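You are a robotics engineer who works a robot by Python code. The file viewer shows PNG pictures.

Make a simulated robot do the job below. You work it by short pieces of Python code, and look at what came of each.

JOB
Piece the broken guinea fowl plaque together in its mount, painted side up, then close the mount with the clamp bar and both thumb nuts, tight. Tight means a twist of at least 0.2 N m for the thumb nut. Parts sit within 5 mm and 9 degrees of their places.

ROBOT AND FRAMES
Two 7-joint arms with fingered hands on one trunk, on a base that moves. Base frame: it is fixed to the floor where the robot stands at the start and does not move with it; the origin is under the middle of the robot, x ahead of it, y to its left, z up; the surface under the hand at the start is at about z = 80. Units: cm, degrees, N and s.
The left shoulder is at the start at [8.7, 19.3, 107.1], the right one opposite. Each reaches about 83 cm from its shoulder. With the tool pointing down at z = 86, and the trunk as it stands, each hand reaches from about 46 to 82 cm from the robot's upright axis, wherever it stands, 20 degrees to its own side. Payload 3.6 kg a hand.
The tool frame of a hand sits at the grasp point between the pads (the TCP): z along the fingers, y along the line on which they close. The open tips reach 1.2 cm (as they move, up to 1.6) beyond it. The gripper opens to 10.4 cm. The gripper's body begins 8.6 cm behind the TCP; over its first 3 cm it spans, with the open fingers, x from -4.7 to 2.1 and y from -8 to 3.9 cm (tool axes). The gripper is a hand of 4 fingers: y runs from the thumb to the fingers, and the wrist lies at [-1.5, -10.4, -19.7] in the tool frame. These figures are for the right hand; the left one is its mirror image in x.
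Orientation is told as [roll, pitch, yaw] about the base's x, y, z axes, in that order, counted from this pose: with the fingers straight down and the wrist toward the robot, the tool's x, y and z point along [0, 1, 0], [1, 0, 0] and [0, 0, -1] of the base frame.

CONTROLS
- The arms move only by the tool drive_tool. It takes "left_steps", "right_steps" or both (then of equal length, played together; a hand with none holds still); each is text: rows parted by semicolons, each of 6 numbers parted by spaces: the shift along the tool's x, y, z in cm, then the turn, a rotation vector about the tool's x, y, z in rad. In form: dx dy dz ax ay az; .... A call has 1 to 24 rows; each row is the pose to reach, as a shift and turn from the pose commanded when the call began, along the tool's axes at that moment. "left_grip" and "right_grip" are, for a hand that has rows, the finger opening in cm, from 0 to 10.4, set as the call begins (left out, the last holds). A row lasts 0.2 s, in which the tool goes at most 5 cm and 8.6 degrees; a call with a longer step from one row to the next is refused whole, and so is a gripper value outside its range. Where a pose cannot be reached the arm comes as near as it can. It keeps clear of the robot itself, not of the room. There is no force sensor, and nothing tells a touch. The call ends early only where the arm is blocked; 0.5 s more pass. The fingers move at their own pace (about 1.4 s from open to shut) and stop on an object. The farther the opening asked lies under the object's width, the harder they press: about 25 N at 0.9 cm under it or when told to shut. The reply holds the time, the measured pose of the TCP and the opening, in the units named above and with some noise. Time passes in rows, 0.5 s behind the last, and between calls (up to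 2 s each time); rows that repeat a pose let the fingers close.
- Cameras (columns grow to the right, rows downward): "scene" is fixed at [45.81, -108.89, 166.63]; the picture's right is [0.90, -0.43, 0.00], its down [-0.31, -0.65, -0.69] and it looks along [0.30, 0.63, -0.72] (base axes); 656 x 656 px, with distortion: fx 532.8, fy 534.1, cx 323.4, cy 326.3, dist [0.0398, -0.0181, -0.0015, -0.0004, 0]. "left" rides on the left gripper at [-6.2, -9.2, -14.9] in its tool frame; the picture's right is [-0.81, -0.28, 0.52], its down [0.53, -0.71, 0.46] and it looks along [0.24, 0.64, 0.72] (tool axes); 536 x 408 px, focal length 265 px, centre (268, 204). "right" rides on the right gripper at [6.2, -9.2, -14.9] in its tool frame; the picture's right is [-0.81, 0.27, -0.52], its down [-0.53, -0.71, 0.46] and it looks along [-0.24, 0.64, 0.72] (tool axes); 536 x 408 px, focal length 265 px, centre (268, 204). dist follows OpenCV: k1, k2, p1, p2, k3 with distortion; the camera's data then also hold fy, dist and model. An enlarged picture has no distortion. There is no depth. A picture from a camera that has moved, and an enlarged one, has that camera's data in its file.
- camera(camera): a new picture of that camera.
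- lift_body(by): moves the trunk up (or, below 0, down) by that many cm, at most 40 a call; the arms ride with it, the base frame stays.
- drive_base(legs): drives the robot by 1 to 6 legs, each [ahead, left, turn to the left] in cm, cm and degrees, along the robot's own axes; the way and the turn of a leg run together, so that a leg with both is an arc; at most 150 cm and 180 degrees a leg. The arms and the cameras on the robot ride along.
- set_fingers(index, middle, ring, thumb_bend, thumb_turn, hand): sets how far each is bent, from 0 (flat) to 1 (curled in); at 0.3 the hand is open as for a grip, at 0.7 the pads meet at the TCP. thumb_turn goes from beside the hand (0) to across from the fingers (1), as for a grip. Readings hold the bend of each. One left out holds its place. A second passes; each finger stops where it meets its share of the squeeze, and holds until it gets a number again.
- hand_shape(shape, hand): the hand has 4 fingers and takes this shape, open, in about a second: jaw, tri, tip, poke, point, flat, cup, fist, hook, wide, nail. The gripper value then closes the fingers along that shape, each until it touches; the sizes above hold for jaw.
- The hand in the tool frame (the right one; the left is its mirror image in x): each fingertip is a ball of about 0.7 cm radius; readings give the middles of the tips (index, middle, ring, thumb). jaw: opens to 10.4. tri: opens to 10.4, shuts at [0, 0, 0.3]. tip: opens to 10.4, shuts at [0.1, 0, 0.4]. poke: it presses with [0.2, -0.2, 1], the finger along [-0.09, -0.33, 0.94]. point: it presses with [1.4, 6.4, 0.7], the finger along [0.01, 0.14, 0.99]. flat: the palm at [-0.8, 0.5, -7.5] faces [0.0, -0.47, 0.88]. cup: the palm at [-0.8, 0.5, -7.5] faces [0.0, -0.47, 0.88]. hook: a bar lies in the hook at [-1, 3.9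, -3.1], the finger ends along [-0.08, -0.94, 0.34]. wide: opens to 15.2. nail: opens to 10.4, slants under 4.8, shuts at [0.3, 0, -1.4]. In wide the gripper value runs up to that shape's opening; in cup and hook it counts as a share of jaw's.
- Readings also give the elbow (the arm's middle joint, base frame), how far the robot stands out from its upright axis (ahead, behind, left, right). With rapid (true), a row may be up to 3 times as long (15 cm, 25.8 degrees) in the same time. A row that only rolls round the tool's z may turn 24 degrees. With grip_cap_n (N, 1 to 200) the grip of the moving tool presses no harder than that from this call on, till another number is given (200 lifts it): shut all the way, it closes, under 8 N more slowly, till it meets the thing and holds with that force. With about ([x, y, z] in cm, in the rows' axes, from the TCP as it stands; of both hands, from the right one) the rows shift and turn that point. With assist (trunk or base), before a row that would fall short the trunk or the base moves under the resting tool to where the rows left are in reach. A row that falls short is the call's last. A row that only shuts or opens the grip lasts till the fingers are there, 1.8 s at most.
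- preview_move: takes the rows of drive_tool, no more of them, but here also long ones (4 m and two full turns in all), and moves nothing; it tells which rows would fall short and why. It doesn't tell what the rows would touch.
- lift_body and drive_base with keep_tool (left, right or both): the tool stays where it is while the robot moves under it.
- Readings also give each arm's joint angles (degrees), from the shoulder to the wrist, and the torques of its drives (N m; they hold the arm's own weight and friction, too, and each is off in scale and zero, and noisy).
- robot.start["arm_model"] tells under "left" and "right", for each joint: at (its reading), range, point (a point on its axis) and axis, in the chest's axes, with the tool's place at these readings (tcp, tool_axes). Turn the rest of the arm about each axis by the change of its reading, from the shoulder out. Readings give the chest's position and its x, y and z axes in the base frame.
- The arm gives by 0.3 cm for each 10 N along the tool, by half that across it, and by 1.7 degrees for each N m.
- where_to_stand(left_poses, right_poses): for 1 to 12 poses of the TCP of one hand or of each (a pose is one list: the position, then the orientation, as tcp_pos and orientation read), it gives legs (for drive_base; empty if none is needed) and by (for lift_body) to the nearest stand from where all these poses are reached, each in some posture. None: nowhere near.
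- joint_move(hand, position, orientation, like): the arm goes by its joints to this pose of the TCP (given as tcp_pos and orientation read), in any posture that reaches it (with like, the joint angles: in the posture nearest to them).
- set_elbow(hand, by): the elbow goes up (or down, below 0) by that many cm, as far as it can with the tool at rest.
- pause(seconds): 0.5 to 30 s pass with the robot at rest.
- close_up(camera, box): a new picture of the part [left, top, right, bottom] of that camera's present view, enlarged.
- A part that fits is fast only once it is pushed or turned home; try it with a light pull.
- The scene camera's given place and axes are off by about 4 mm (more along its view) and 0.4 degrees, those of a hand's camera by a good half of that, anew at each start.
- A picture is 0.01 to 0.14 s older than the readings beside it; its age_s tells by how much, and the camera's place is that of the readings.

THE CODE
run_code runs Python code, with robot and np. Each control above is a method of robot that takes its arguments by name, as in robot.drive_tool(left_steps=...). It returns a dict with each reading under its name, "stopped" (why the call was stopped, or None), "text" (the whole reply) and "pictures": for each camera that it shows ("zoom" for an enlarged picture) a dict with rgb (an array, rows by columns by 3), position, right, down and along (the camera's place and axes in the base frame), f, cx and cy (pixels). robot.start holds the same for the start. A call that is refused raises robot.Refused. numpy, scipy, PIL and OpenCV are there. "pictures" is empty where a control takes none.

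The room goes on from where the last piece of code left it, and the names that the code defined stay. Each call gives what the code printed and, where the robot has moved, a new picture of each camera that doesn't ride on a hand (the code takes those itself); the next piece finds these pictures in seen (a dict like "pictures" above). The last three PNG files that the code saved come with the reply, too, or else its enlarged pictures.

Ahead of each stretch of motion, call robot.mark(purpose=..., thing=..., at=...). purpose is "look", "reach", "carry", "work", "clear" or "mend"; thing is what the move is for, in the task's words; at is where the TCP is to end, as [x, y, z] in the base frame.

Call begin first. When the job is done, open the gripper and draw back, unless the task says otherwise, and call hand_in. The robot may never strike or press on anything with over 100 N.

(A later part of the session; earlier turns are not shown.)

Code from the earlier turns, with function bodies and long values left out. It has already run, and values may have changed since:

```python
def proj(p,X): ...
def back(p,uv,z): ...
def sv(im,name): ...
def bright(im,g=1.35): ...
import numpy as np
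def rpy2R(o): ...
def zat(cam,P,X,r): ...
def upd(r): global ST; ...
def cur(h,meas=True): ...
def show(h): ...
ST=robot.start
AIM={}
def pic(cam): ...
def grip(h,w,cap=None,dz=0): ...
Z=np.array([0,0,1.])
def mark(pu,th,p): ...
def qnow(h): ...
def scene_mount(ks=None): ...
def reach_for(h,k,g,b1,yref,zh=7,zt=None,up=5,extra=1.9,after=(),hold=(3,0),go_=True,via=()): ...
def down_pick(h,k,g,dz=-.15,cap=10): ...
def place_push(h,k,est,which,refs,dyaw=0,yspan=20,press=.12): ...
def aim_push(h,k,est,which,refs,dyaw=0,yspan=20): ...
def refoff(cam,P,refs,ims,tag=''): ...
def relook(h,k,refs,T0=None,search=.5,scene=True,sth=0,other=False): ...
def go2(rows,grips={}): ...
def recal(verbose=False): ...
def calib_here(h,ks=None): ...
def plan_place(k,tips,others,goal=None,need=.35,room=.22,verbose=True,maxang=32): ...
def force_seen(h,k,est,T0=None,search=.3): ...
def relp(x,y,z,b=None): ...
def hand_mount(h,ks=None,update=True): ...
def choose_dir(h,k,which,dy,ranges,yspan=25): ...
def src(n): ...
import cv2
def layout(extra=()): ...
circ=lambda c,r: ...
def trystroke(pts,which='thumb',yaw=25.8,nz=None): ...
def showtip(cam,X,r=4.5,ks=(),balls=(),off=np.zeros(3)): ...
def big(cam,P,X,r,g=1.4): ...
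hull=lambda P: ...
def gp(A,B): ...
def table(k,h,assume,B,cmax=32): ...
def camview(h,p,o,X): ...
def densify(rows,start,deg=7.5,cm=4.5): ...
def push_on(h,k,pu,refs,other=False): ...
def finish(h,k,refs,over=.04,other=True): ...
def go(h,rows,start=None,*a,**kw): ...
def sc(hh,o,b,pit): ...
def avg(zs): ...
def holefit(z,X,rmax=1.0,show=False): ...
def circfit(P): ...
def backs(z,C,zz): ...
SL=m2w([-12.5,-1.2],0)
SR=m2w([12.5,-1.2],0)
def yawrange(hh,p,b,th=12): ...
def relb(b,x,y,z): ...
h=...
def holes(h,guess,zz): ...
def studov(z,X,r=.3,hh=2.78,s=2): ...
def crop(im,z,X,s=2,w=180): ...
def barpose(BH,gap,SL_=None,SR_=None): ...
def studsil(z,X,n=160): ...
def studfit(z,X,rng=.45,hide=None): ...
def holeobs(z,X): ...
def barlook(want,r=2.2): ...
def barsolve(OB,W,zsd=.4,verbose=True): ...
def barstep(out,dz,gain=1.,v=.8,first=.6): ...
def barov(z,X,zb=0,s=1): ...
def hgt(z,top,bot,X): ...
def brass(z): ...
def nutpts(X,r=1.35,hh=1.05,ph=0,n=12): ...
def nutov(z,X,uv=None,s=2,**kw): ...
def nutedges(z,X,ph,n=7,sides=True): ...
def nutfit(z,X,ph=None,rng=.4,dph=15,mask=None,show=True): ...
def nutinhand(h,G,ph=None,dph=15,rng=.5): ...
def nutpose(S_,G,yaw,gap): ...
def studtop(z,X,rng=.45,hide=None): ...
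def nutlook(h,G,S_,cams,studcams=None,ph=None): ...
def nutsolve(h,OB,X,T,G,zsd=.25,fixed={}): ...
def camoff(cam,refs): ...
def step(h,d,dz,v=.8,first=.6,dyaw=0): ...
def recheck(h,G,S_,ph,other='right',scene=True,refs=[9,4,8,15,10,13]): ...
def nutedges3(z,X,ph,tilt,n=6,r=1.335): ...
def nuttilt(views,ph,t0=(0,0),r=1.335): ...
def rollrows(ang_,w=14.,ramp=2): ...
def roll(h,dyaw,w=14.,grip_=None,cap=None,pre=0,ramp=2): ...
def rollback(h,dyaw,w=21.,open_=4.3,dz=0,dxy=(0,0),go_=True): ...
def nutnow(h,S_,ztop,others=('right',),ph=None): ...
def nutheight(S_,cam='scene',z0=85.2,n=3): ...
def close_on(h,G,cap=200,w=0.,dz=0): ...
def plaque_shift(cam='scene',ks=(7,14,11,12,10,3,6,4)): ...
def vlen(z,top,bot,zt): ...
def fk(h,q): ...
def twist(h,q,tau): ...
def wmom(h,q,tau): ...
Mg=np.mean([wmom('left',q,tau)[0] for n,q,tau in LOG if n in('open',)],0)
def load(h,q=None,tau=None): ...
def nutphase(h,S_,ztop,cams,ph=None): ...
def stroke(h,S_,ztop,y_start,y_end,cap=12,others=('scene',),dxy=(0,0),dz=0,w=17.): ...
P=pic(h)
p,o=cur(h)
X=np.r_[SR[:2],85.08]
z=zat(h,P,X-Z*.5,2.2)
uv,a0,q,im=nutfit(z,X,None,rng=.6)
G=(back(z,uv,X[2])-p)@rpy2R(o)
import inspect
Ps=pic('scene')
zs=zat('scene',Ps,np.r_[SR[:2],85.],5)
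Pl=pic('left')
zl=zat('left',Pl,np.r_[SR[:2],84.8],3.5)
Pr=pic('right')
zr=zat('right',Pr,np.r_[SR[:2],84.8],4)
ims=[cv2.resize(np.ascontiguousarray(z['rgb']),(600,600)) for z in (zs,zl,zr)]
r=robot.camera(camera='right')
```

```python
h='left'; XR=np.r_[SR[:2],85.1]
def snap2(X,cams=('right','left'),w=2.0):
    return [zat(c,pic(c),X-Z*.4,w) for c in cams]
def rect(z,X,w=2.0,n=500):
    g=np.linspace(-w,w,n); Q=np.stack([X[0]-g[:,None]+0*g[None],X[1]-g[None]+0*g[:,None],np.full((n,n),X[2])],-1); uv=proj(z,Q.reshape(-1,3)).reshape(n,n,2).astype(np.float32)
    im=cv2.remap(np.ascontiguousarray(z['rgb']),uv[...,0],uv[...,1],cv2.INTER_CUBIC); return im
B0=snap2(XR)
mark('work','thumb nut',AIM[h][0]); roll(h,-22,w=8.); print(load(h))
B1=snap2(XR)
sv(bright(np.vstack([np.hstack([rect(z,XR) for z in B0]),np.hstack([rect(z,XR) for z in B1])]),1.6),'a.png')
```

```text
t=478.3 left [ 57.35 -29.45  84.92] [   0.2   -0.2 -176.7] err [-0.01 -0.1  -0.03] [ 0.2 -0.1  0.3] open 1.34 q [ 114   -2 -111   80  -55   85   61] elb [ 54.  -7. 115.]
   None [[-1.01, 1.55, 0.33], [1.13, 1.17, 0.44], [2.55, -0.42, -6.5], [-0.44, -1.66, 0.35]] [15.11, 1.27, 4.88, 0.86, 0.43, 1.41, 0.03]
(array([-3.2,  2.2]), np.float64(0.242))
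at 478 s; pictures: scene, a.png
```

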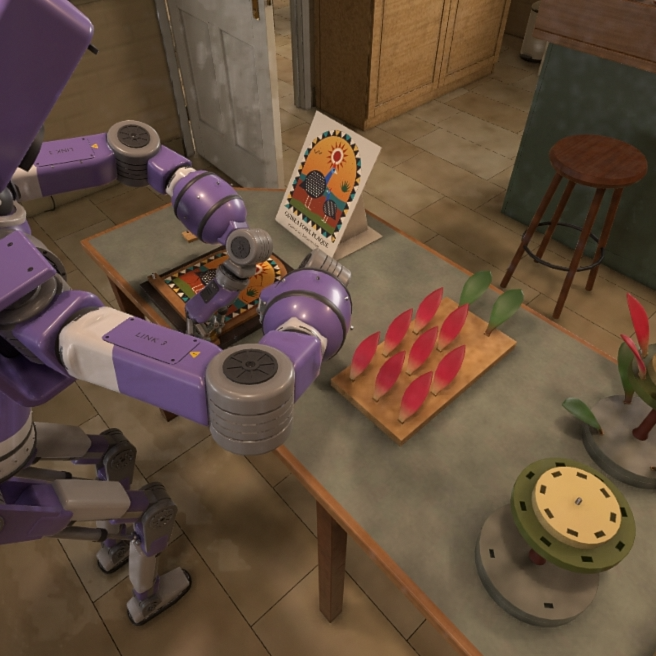

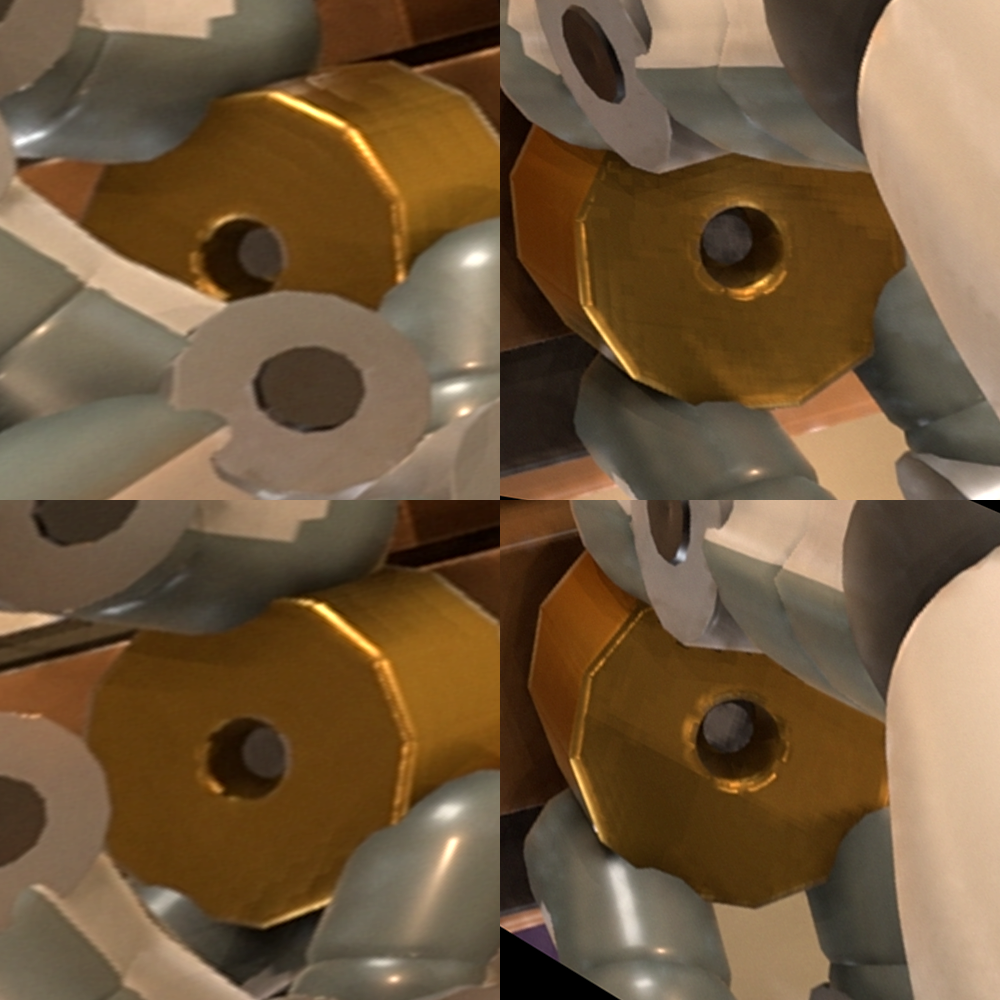

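```python
print(ST['right_tcp_pos'],ST['right_orientation'],ST['right_elbow'],ST['left_elbow'],ST['left joints allow a turn about the tool\'s z of'])
for d in (13,23,33,43):
    A=list(rollrows(-d,8.,2)); print(d,robot.preview_move(left_steps=';'.join('0 0 0 0 0 %.4f'%np.radians(-a) for a in A))['text'][:200])
def handpts(p,o,h):
    s=1 if h=='right' else -1; R=rpy2R(o); return {k:(p+R@np.array(v)).round(1) for k,v in dict(wrist=[-1.5*s,-10.4,-19.7],cam=[6.2*s,-9.2,-14.9],knuck=[0,4,-8],tip=[0,3,0]).items()}
print(handpts(*AIM['right'],'right'))
for y in (-177,-200,-220): print(y,handpts(AIM['left'][0],np.array([0,0,y]),'left'))
```

```text
[68.15, -42.75, 93.06] [0.0, -0.1, 104.2] [53.49, -73.32, 119.27] [54.23, -6.75, 114.92] [290.0, -90.0]
13 every row is in reach
left fingertips at the last pose, as now bent (base frame): [[55.8, -28.0, 84.5], [55.9, -30.1, 84.5], [57.2, -31.8, 91.4], [58.9, -29.1, 84.6]]
23 every row is in reach
left fingertips at the last pose, as now bent (base frame): [[56.1, -27.8, 84.5], [55.7, -29.9, 84.5], [56.7, -31.7, 91.4], [58.9, -29.4, 84.6]]
33 every row is in reach
left fingertips at the last pose, as now bent (base frame): [[56.3, -27.6, 84.5], [55.6, -29.6, 84.5], [56.3, -31.6, 91.4], [58.8, -29.7, 84.6]]
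43 every row is in reach
left fingertips at the last pose, as now bent (base frame): [[56.6, -27.4, 84.5], [55.6, -29.3, 84.5], [55.9, -31.4, 91.4], [58.7, -30.0, 84.6]]
{'wrist': array([ 72.2, -52.6, 112.7]), 'cam': array([ 64.5, -53.3, 107.9]), 'knuck': array([ 67.3, -39. , 101. ]), 'tip': array([ 67.5, -39.9,  93. ])}
-177 {'wrist': array([ 67.8, -30.3, 104.7]), 'cam': array([ 66.2, -22.7,  99.9]), 'knuck': array([ 53.4, -29.6,  93. ]), 'tip': array([ 54.4, -29.5,  85. ])}
-200 {'wrist': array([ 66.6, -34.3, 104.7]), 'cam': array([ 68.1, -26.7,  99.9]), 'knuck': array([ 53.6, -28. ,  93. ]), 'tip': array([ 54.5, -28.3,  85. ])}
-220 {'wrist': array([ 64.4, -37.2, 104.7]), 'cam': array([ 68.4, -30.5,  99.9]), 'knuck': array([ 54.3, -26.8,  93. ]), 'tip': array([ 55.1, -27.4,  85. ])}
at 478 s; pictures: scene
```

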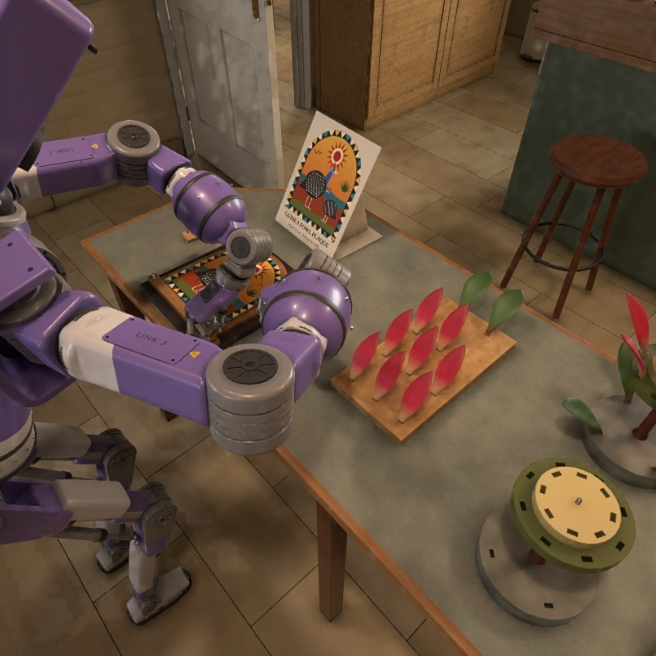

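```python
mark('work','thumb nut',AIM[h][0]); roll(h,-13,w=5.); print(load(h))
B2=snap2(XR)
sv(bright(np.vstack([np.hstack([rect(z,XR) for z in B1]),np.hstack([rect(z,XR) for z in B2])]),1.6),'a.png')
```

```text
t=479.6 left [ 57.3  -29.41  84.89] [   0.2   -0.3 -189.6] err [-0.06 -0.06 -0.06] [ 0.2 -0.2  0.4] open 1.41 q [ 109   -4 -106   78  -64   95   55] elb [ 54.  -8. 113.]
   None [[-0.86, 1.69, 0.46], [1.13, 1.17, 0.44], [2.55, -0.42, -6.5], [-0.12, -1.63, 0.27]] [14.84, 0.36, 4.18, 1.8, 0.22, 1.27, 0.01]
(array([-2.7,  1.5]), np.float64(0.232))
at 480 s; pictures: scene, a.png
```

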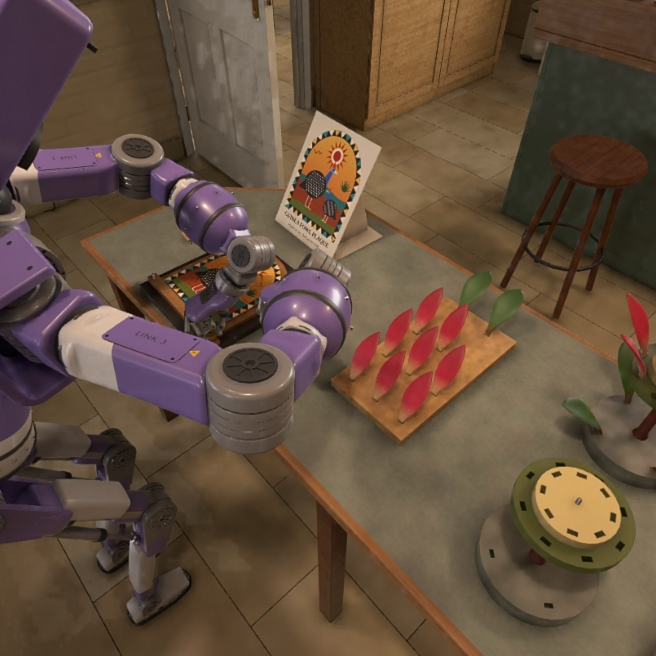

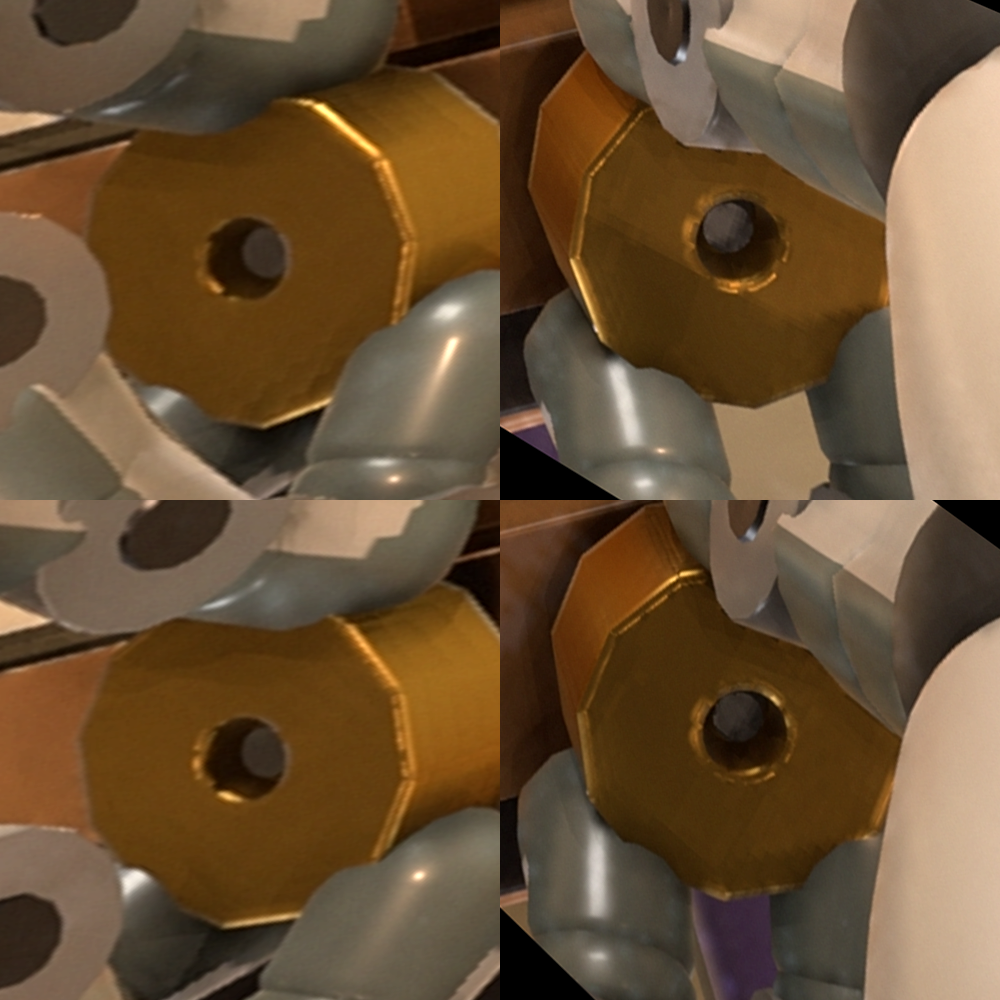

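```python
mark('work','thumb nut',AIM[h][0]+[-.07,.09,0])
a=stroke(h,SR,85.1,-30,-188,cap=14,dxy=(-.07,.09),others=('scene','right'))
B3=snap2(XR); sv(bright(np.hstack([rect(z,XR) for z in B3]),1.6),'b.png')
```

```text
t=484.4 left [ 57.07 -29.14  84.9 ] [  0.4   0.1 -30. ] err [-0.22  0.12 -0.05] [0.4 0.2 0. ] open 4.28 q [ 138    2 -138  131   21  -48  120] elb [ 53.  -5. 127.]
   None [12.18, 3.45, 3.49, 0.33, -0.53, -0.08, 0.03]
   (array([-0.2,  0.3]), np.float64(0.082))
  free nut: corner -6.8 q 1.95 in hand [-0.02  0.17 -0.2 ]
  scene: nut top z 85.12 (miss 0.4 px, hole r 0.31 sd 0.012)
  right: nut top z 85.16 (miss 3.0 px, hole r 0.31 sd 0.011)
t=488.9 left [ 57.32 -28.42  84.78] [-3.000e-01 -1.000e-01 -1.883e+02] err [ 0.03  0.84 -0.17] [-0.3 -0.  -0.3] open 1.14 q [ 112   -3 -110   79  -60   91   54] elb [ 55.  -8. 115.]
   None [[-0.69, 0.48, 0.21], [0.96, 1.29, 0.43], [2.49, -0.42, -6.6], [-0.73, -0.71, 0.01]] [14.76, -4.35, 8.92, 1.73, 1.57, -1.38, -0.27]
  force, twist (array([10.1, -0.8]), np.float64(-0.017))
  nut in hand [-0.07 -0.66 -0.15] corner -12.0 q 1.03
  corner relative to the hand: 26.3 (before 23.2)
  scene: nut top z 84.87 (miss 9.9 px, hole r 0.26 sd 0.030)
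  right: nut top z 84.65 (miss 6.8 px, hole r 0.28 sd 0.021)
at 489 s; pictures: scene, a.png, b.png
```

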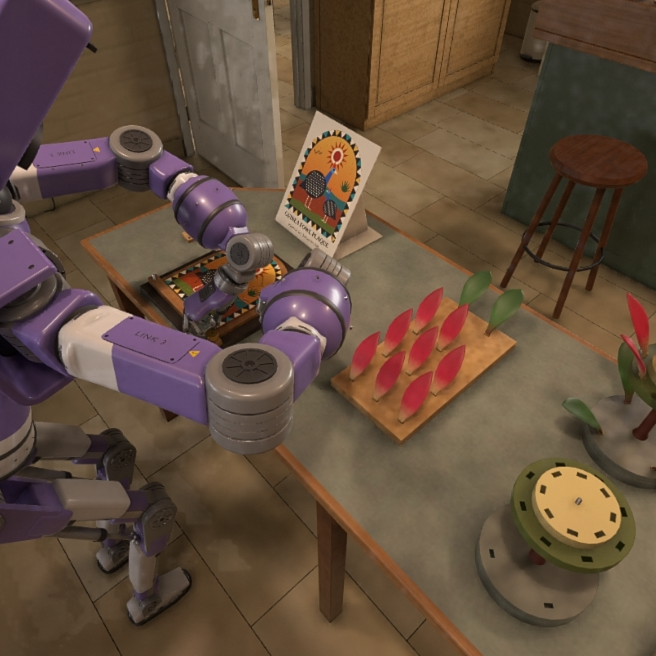

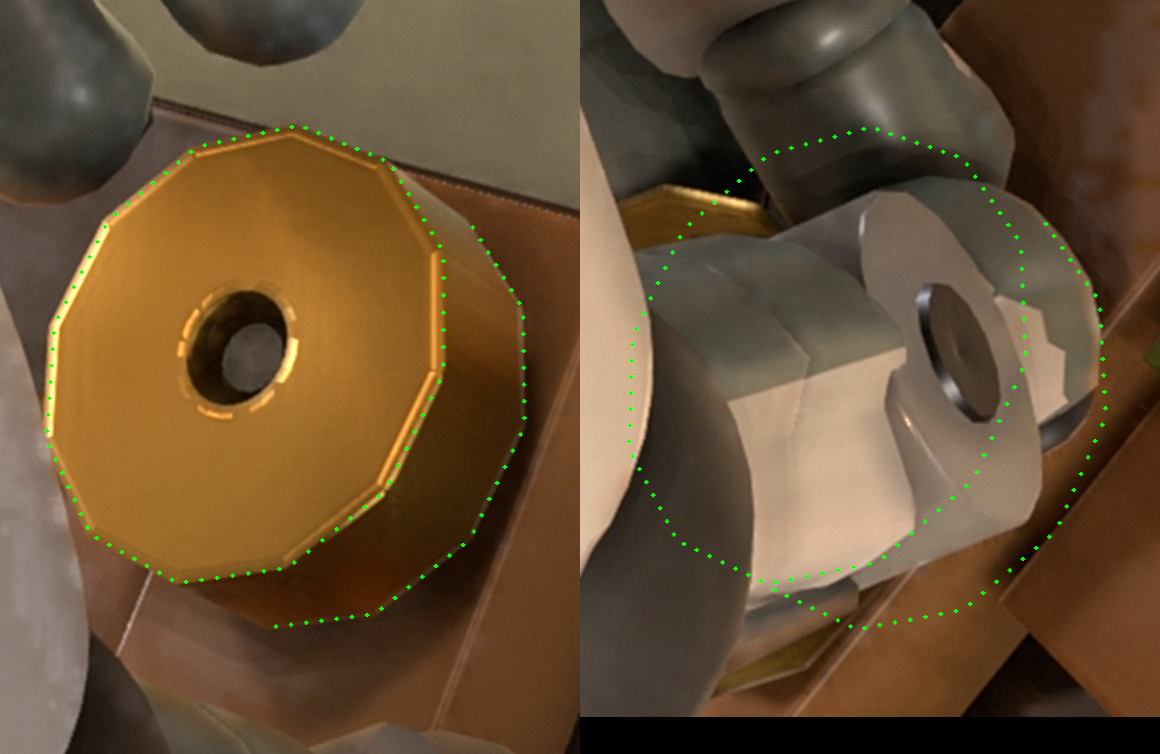

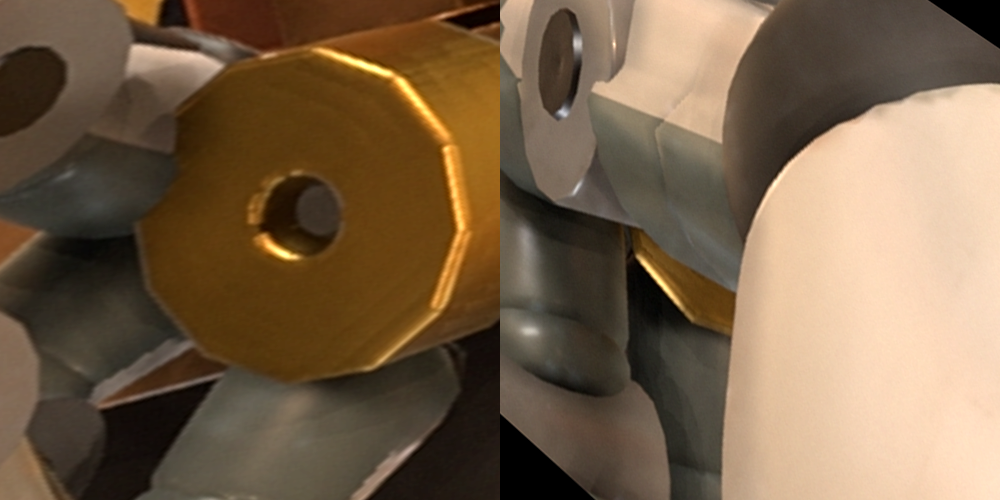

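```python
mark('mend','thumb nut',AIM[h][0])
grip(h,4.6); print(load(h))
B4=snap2(XR); sv(bright(np.hstack([rect(z,XR) for z in B4]),1.6),'b.png')
print(plaque_shift())
```

```text
t=490.1 left [ 57.23 -29.14  84.8 ] [   0.2    0.  -188.1] err [-0.06  0.12 -0.15] [ 0.2  0.1 -0.1] open 4.58 q [ 112   -4 -110   79  -60   91   54] elb [ 54.  -8. 115.]
[[-0.89, 2.97, 0.36], [0.83, 2.94, 0.47], [2.51, -0.65, -5.51], [0.01, -3.25, 0.31]]
(array([0.5, 0. ]), np.float64(-0.043))
   scene {10: [0.31, -0.17, 1.25], 6: [0.03, -0.26, 1.15], 4: [0.32, -0.21, 1.07]}
None
at 490 s; pictures: scene, b.png
```

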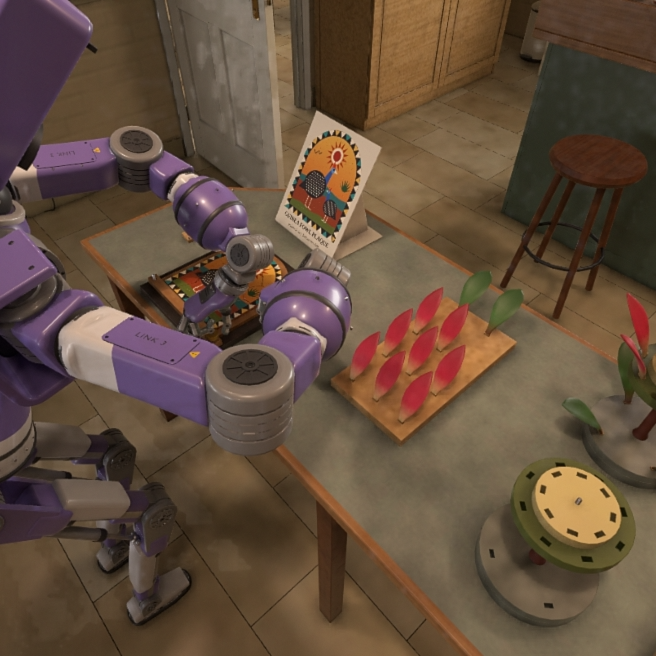

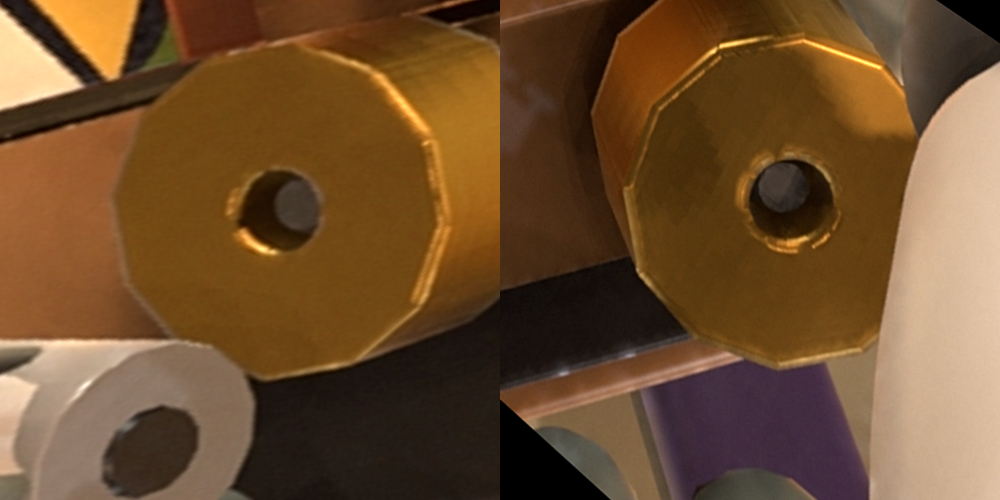

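```python
def freenut(h,S_,ztop):
    P=pic(h); p,o=cur(h); X=np.r_[S_[:2],ztop]; z=zat(h,P,X-Z*.5,2.4); uv,a,q,im=nutfit(z,X,None,rng=.6); W=back(z,uv,ztop); G=(W-p)@rpy2R(o); print('  free nut: corner %.1f q %.2f in hand'%(a,q),G.round(2),'world',W.round(2)); return a,G,W,im
SR0=SR.copy(); SR=SR+[.35,-.3,0]; XR=np.r_[SR[:2],85.1]
a,G,W,im=freenut(h,SR,85.1)
d=W[:2]-cur(h)[0][:2]; print(d)
mark('work','thumb nut',AIM[h][0]+np.r_[d,.05])
rollback(h,-135-AIM[h][1][2],dxy=d,dz=.05,open_=4.3,w=20.); L0=load(h); print(L0)
a,G,W,im=freenut(h,SR,85.1); B0=snap2(XR); sv(bright(im,1.4),'a.png')
```

```text
free nut: corner -3.0 q 1.52 in hand [ 0.37 -0.37 -0.3 ] world [ 57.55 -29.55  85.1 ]
[ 0.31751588 -0.41415047]
t=491.8 left [ 57.49 -29.65  84.94] [  -0.3    0.2 -134.9] err [-0.11  0.02 -0.06] [-0.3  0.3  0.1] open 4.19 q [105  14 -99  92 -65  69  99] elb [ 52.   1. 111.]
   None [15.19, 0.73, 5.97, 2.08, 0.47, -0.03, 0.07]
(array([ 0.7, -0.7]), np.float64(-0.023))
  free nut: corner -2.2 q 1.94 in hand [-0.13 -0.32 -0.16] world [ 57.63 -29.33  85.1 ]
at 492 s; pictures: scene, a.png
```

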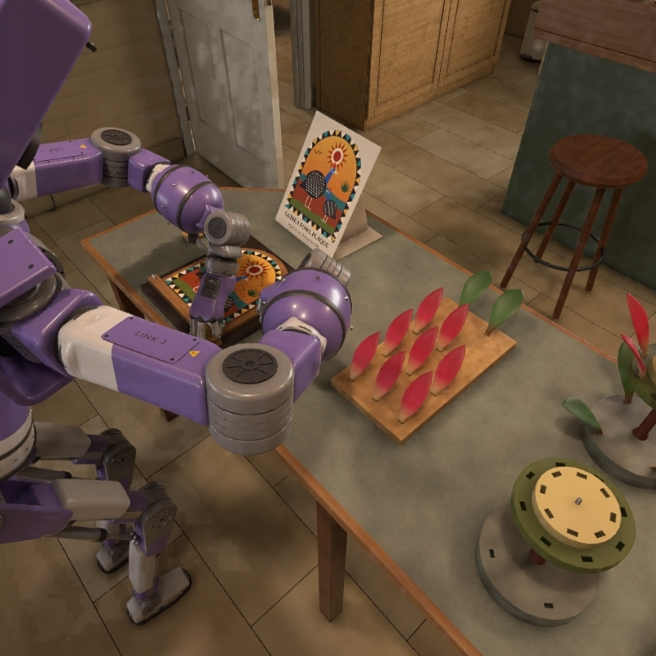

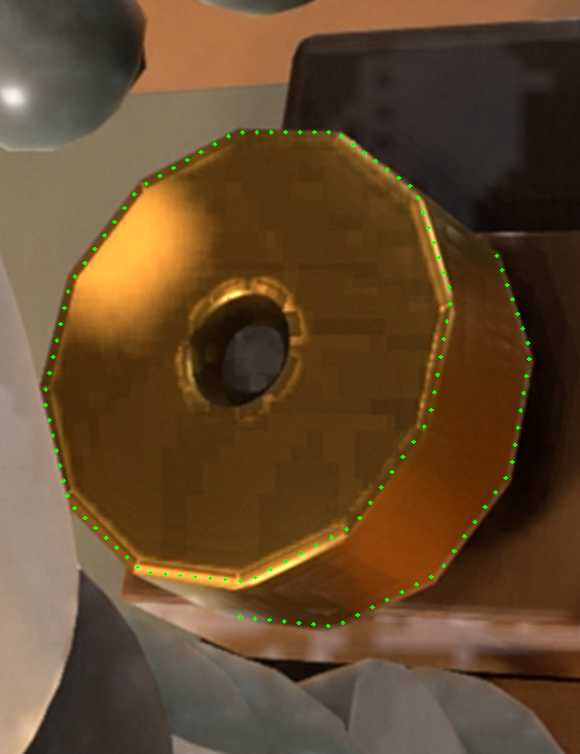

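```python
close_on(h,np.array([-.12,-.25]),cap=40); print(load(h))
roll(h,-24,w=8.); print(load(h))
B1=snap2(XR)
sv(bright(np.vstack([np.hstack([rect(z,XR) for z in B0]),np.hstack([rect(z,XR) for z in B1])]),1.6),'a.png')
```

```text
t=492.4 left [ 57.52 -29.33  85.13] [  -0.2    0.2 -135. ] err [-0.17  0.08  0.13] [-0.2  0.3  0. ] open 2.88 q [105  14 -99  92 -65  70  98] elb [ 51.   1. 111.]
   [[-0.89, 1.92, 0.43], [0.87, 2.29, 0.4], [2.51, -0.65, -5.51], [-0.02, -2.26, 0.26]] [14.9, 0.07, 6.16, 1.85, 0.54, 0.09, 0.04]
(array([ 0.2, -0.4]), np.float64(0.038))
t=494.2 left [ 57.42 -29.28  84.9 ] [-1.000e-01  0.000e+00 -1.587e+02] err [-0.27  0.13 -0.1 ] [-0.1  0.1  0.3] open 1.57 q [ 105    6 -100   83  -64   84   79] elb [ 52.  -3. 111.]
   None [[-0.8, 1.34, 0.4], [1.12, 1.49, 0.33], [2.52, -0.55, -6.6], [-0.66, -1.56, 0.21]] [15.71, 0.12, 6.26, 2.1, 0.41, 0.06, -0.09]
(array([ 1.4, -1. ]), np.float64(0.14))
at 494 s; pictures: scene, a.png
```

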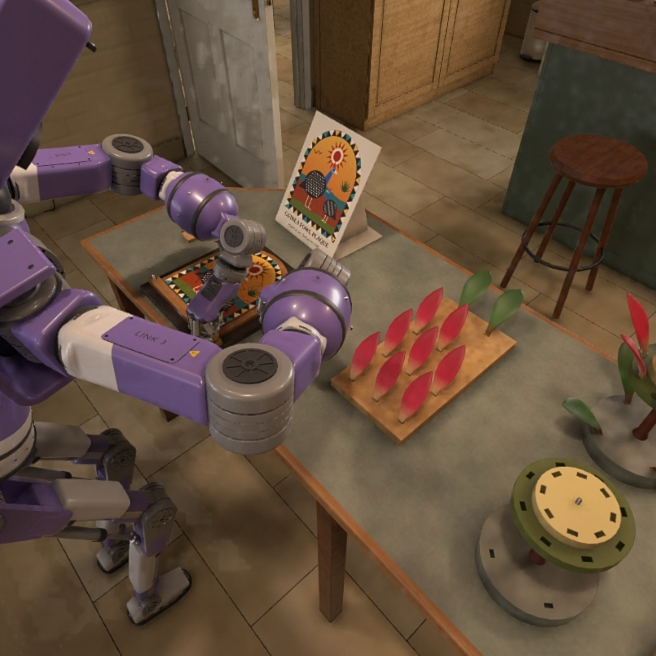

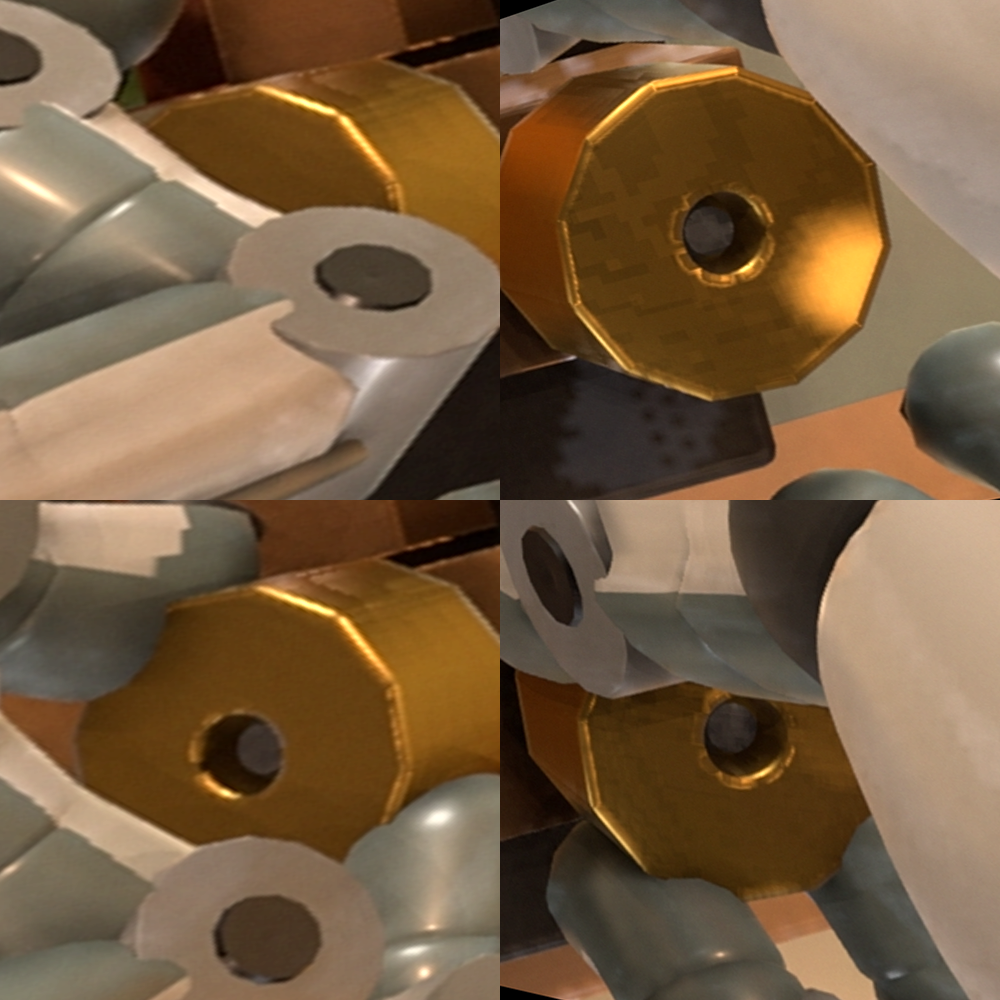

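```python
def tipcircle(h):
    T=np.array(ST[h+'_fingertips'])[[0,1,3],:2]; A=2*(T[1:]-T[0]); b=(T[1:]**2).sum(1)-(T[0]**2).sum(); c=np.linalg.solve(A,b); r=np.linalg.norm(T[0]-c); an=np.degrees(np.arctan2(*(T-c).T[::-1])); p,o=cur(h)
    print('  nut by the tips',c.round(2),'r %.2f'%r,'contacts',an.round(0),'world',(p+rpy2R(o)@np.r_[c,0]).round(2)); return c
def twist(h,dyaw,c,w=8.,grip_=None,cap=None,pre=0,ramp=2):
    A=[0.]*pre+list(rollrows(dyaw,w,ramp)); c=np.r_[c[:2],0.]; rows=[]
    for a in A:
        t=np.radians(-a); Rz=np.array([[np.cos(t),-np.sin(t),0],[np.sin(t),np.cos(t),0],[0,0,1]]); s=c-Rz@c; rows.append('%.3f %.3f 0 0 0 %.4f'%(s[0],s[1],t))
    kw={h+'_steps':';'.join(rows)}; t_=robot.preview_move(**kw)['text']
    if not t_.startswith('every row'): raise RuntimeError(t_)
    if grip_ is not None: kw[h+'_grip']=grip_
    if cap: kw['grip_cap_n']=cap
    r=upd(robot.drive_tool(**kw)); AIM[h]=(AIM[h][0]+rpy2R(AIM[h][1])@s,AIM[h][1]+[0,0,dyaw]); show(h); print('  ',r['stopped'],ST[h+'_fingertips'],ST[h+'_joint torques'],load(h)); return tipcircle(h)
tipcircle(h)
mark('work','thumb nut',AIM[h][0]+[.12,-.29,0])
rollback(h,-138-AIM[h][1][2],dxy=(.12,-.29),open_=3.8,w=14.); print(load(h))
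a,G,W,im=freenut(h,SR,85.1)
```

```text
nut by the tips [ 0.28 -0.06] r 1.77 contacts [ 127.   61. -122.] world [ 57.58 -29.51  84.9 ]
t=495.7 left [ 57.74 -29.62  85.01] [-2.000e-01 -1.000e-01 -1.379e+02] err [-0.07  0.08  0.01] [-0.2 -0.   0.1] open 3.89 q [104  12 -99  90 -65  72  96] elb [ 52.  -0. 111.]
   None [15.38, 0.7, 5.95, 2.2, 0.45, 0.03, 0.08]
(array([ 0.5, -0.9]), np.float64(-0.032))
  free nut: corner -3.0 q 1.97 in hand [-0.16  0.04 -0.09] world [ 57.6  -29.53  85.1 ]
at 496 s; pictures: scene, 2733_zoom.png
```

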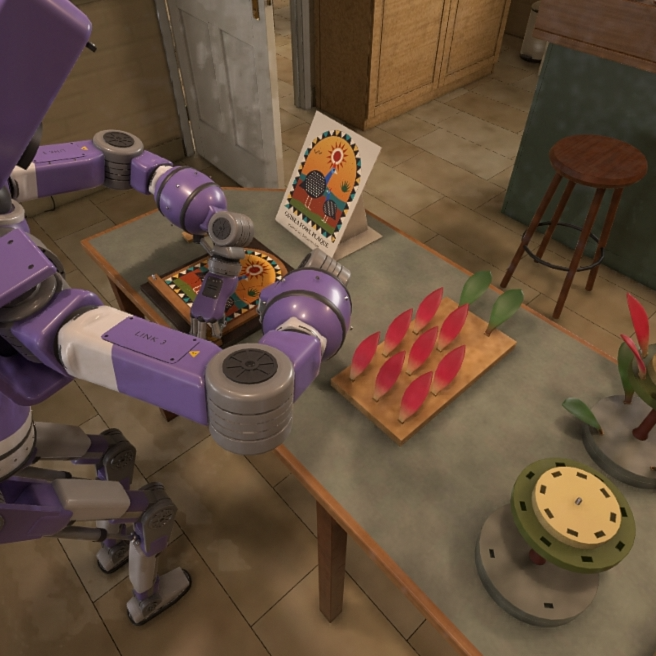

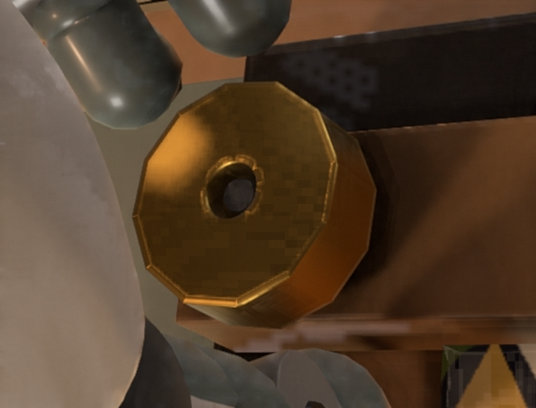

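```python
B0=snap2(XR)
c=twist(h,-24,np.array([-.2,0.]),w=8.,grip_=0.,cap=200,pre=7)
B1=snap2(XR)
sv(bright(np.vstack([np.hstack([rect(z,XR) for z in B0]),np.hstack([rect(z,XR) for z in B1])]),1.6),'a.png')
```

```text
t=499.2 left [ 57.87 -29.95  84.9 ] [   0.3    0.2 -161.7] err [ 0.13 -0.21 -0.1 ] [0.3 0.3 0.3] open 1.78 q [105   4 -99  82 -64  85  76] elb [ 53.  -4. 111.]
   None [[-0.92, 1.75, 0.41], [0.93, 1.11, 0.17], [2.51, -0.44, -6.55], [-0.37, -1.62, 0.18]] [15.57, 2.45, 4.67, 2.76, 0.89, 2.42, 0.23] (array([-8.3,  4.1]), np.float64(0.246))
  nut by the tips [-0.46  0.1 ] r 1.72 contacts [106.  36. -87.] world [ 57.64 -29.55  84.9 ]
at 499 s; pictures: scene, a.png
```

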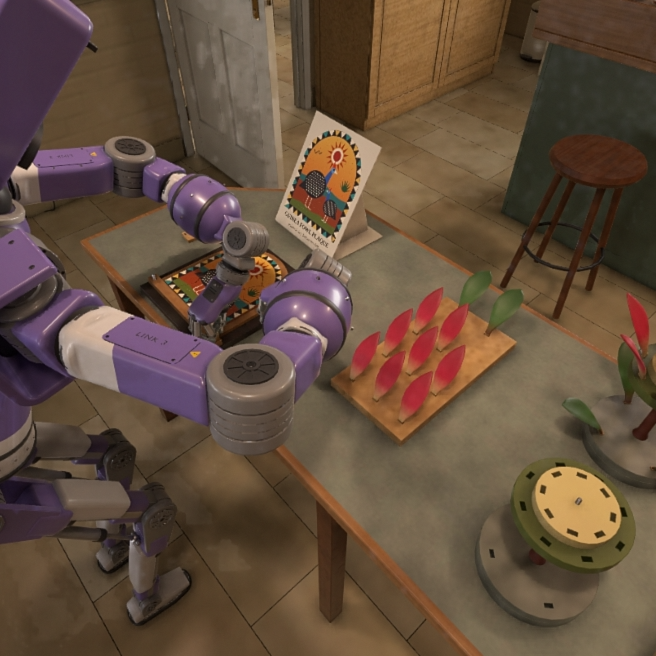

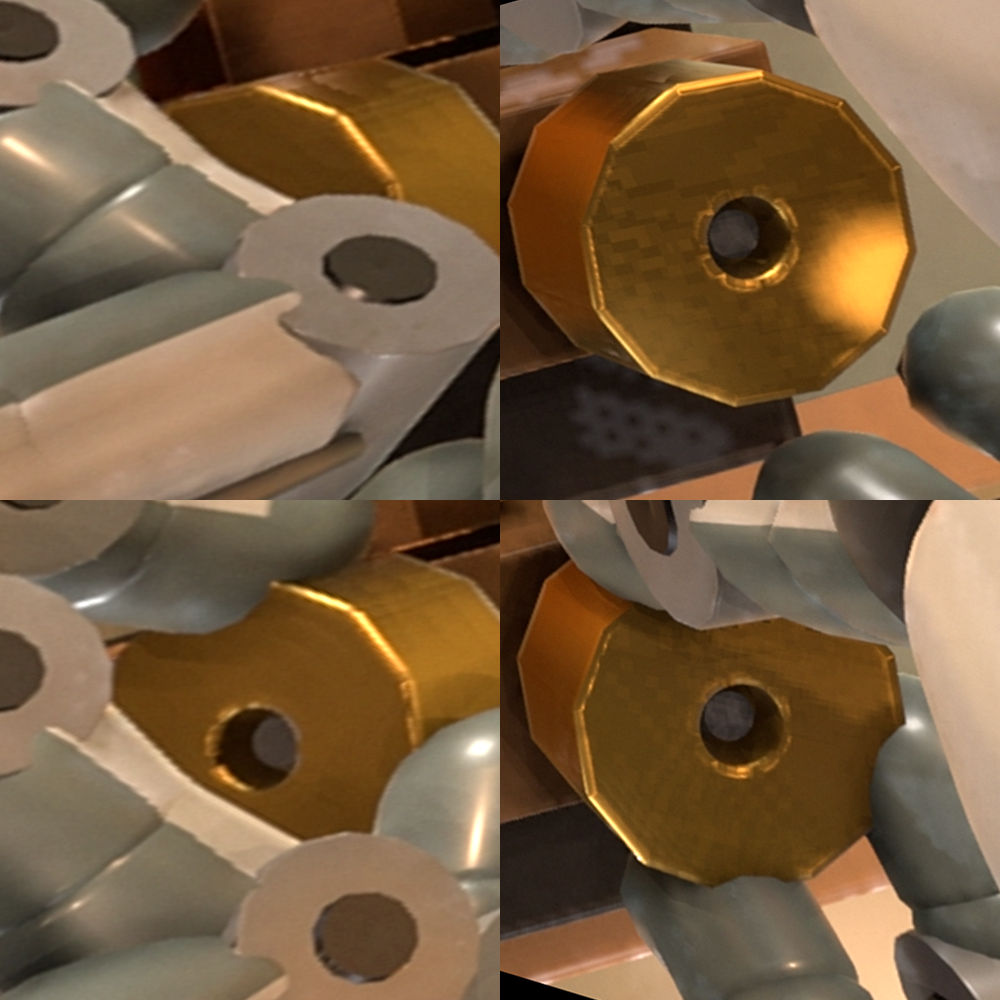

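```python
c=twist(h,-18,np.array([-.35,-.3]),w=6.)
B2=snap2(XR)
sv(bright(np.vstack([np.hstack([rect(z,XR) for z in B1]),np.hstack([rect(z,XR) for z in B2])]),1.6),'a.png')
```

```text
t=500.7 left [ 57.64 -29.88  84.91] [ 4.000e-01 -1.000e-01 -1.793e+02] err [ 0.02 -0.21 -0.09] [ 0.4 -0.   0.7] open 1.68 q [ 105   -1 -101   78  -66   94   63] elb [ 54.  -7. 111.]
   None [[-0.99, 1.76, 0.36], [1.09, 1.08, 0.27], [2.51, -0.44, -6.55], [-0.37, -1.62, 0.18]] [13.78, 1.43, 3.37, 2.34, 0.69, 2.54, 0.09] (array([-7.1,  5.9]), np.float64(0.393))
  nut by the tips [-0.37  0.13] r 1.75 contacts [111.  33. -90.] world [ 57.51 -29.51  84.91]
at 501 s; pictures: scene, a.png
```

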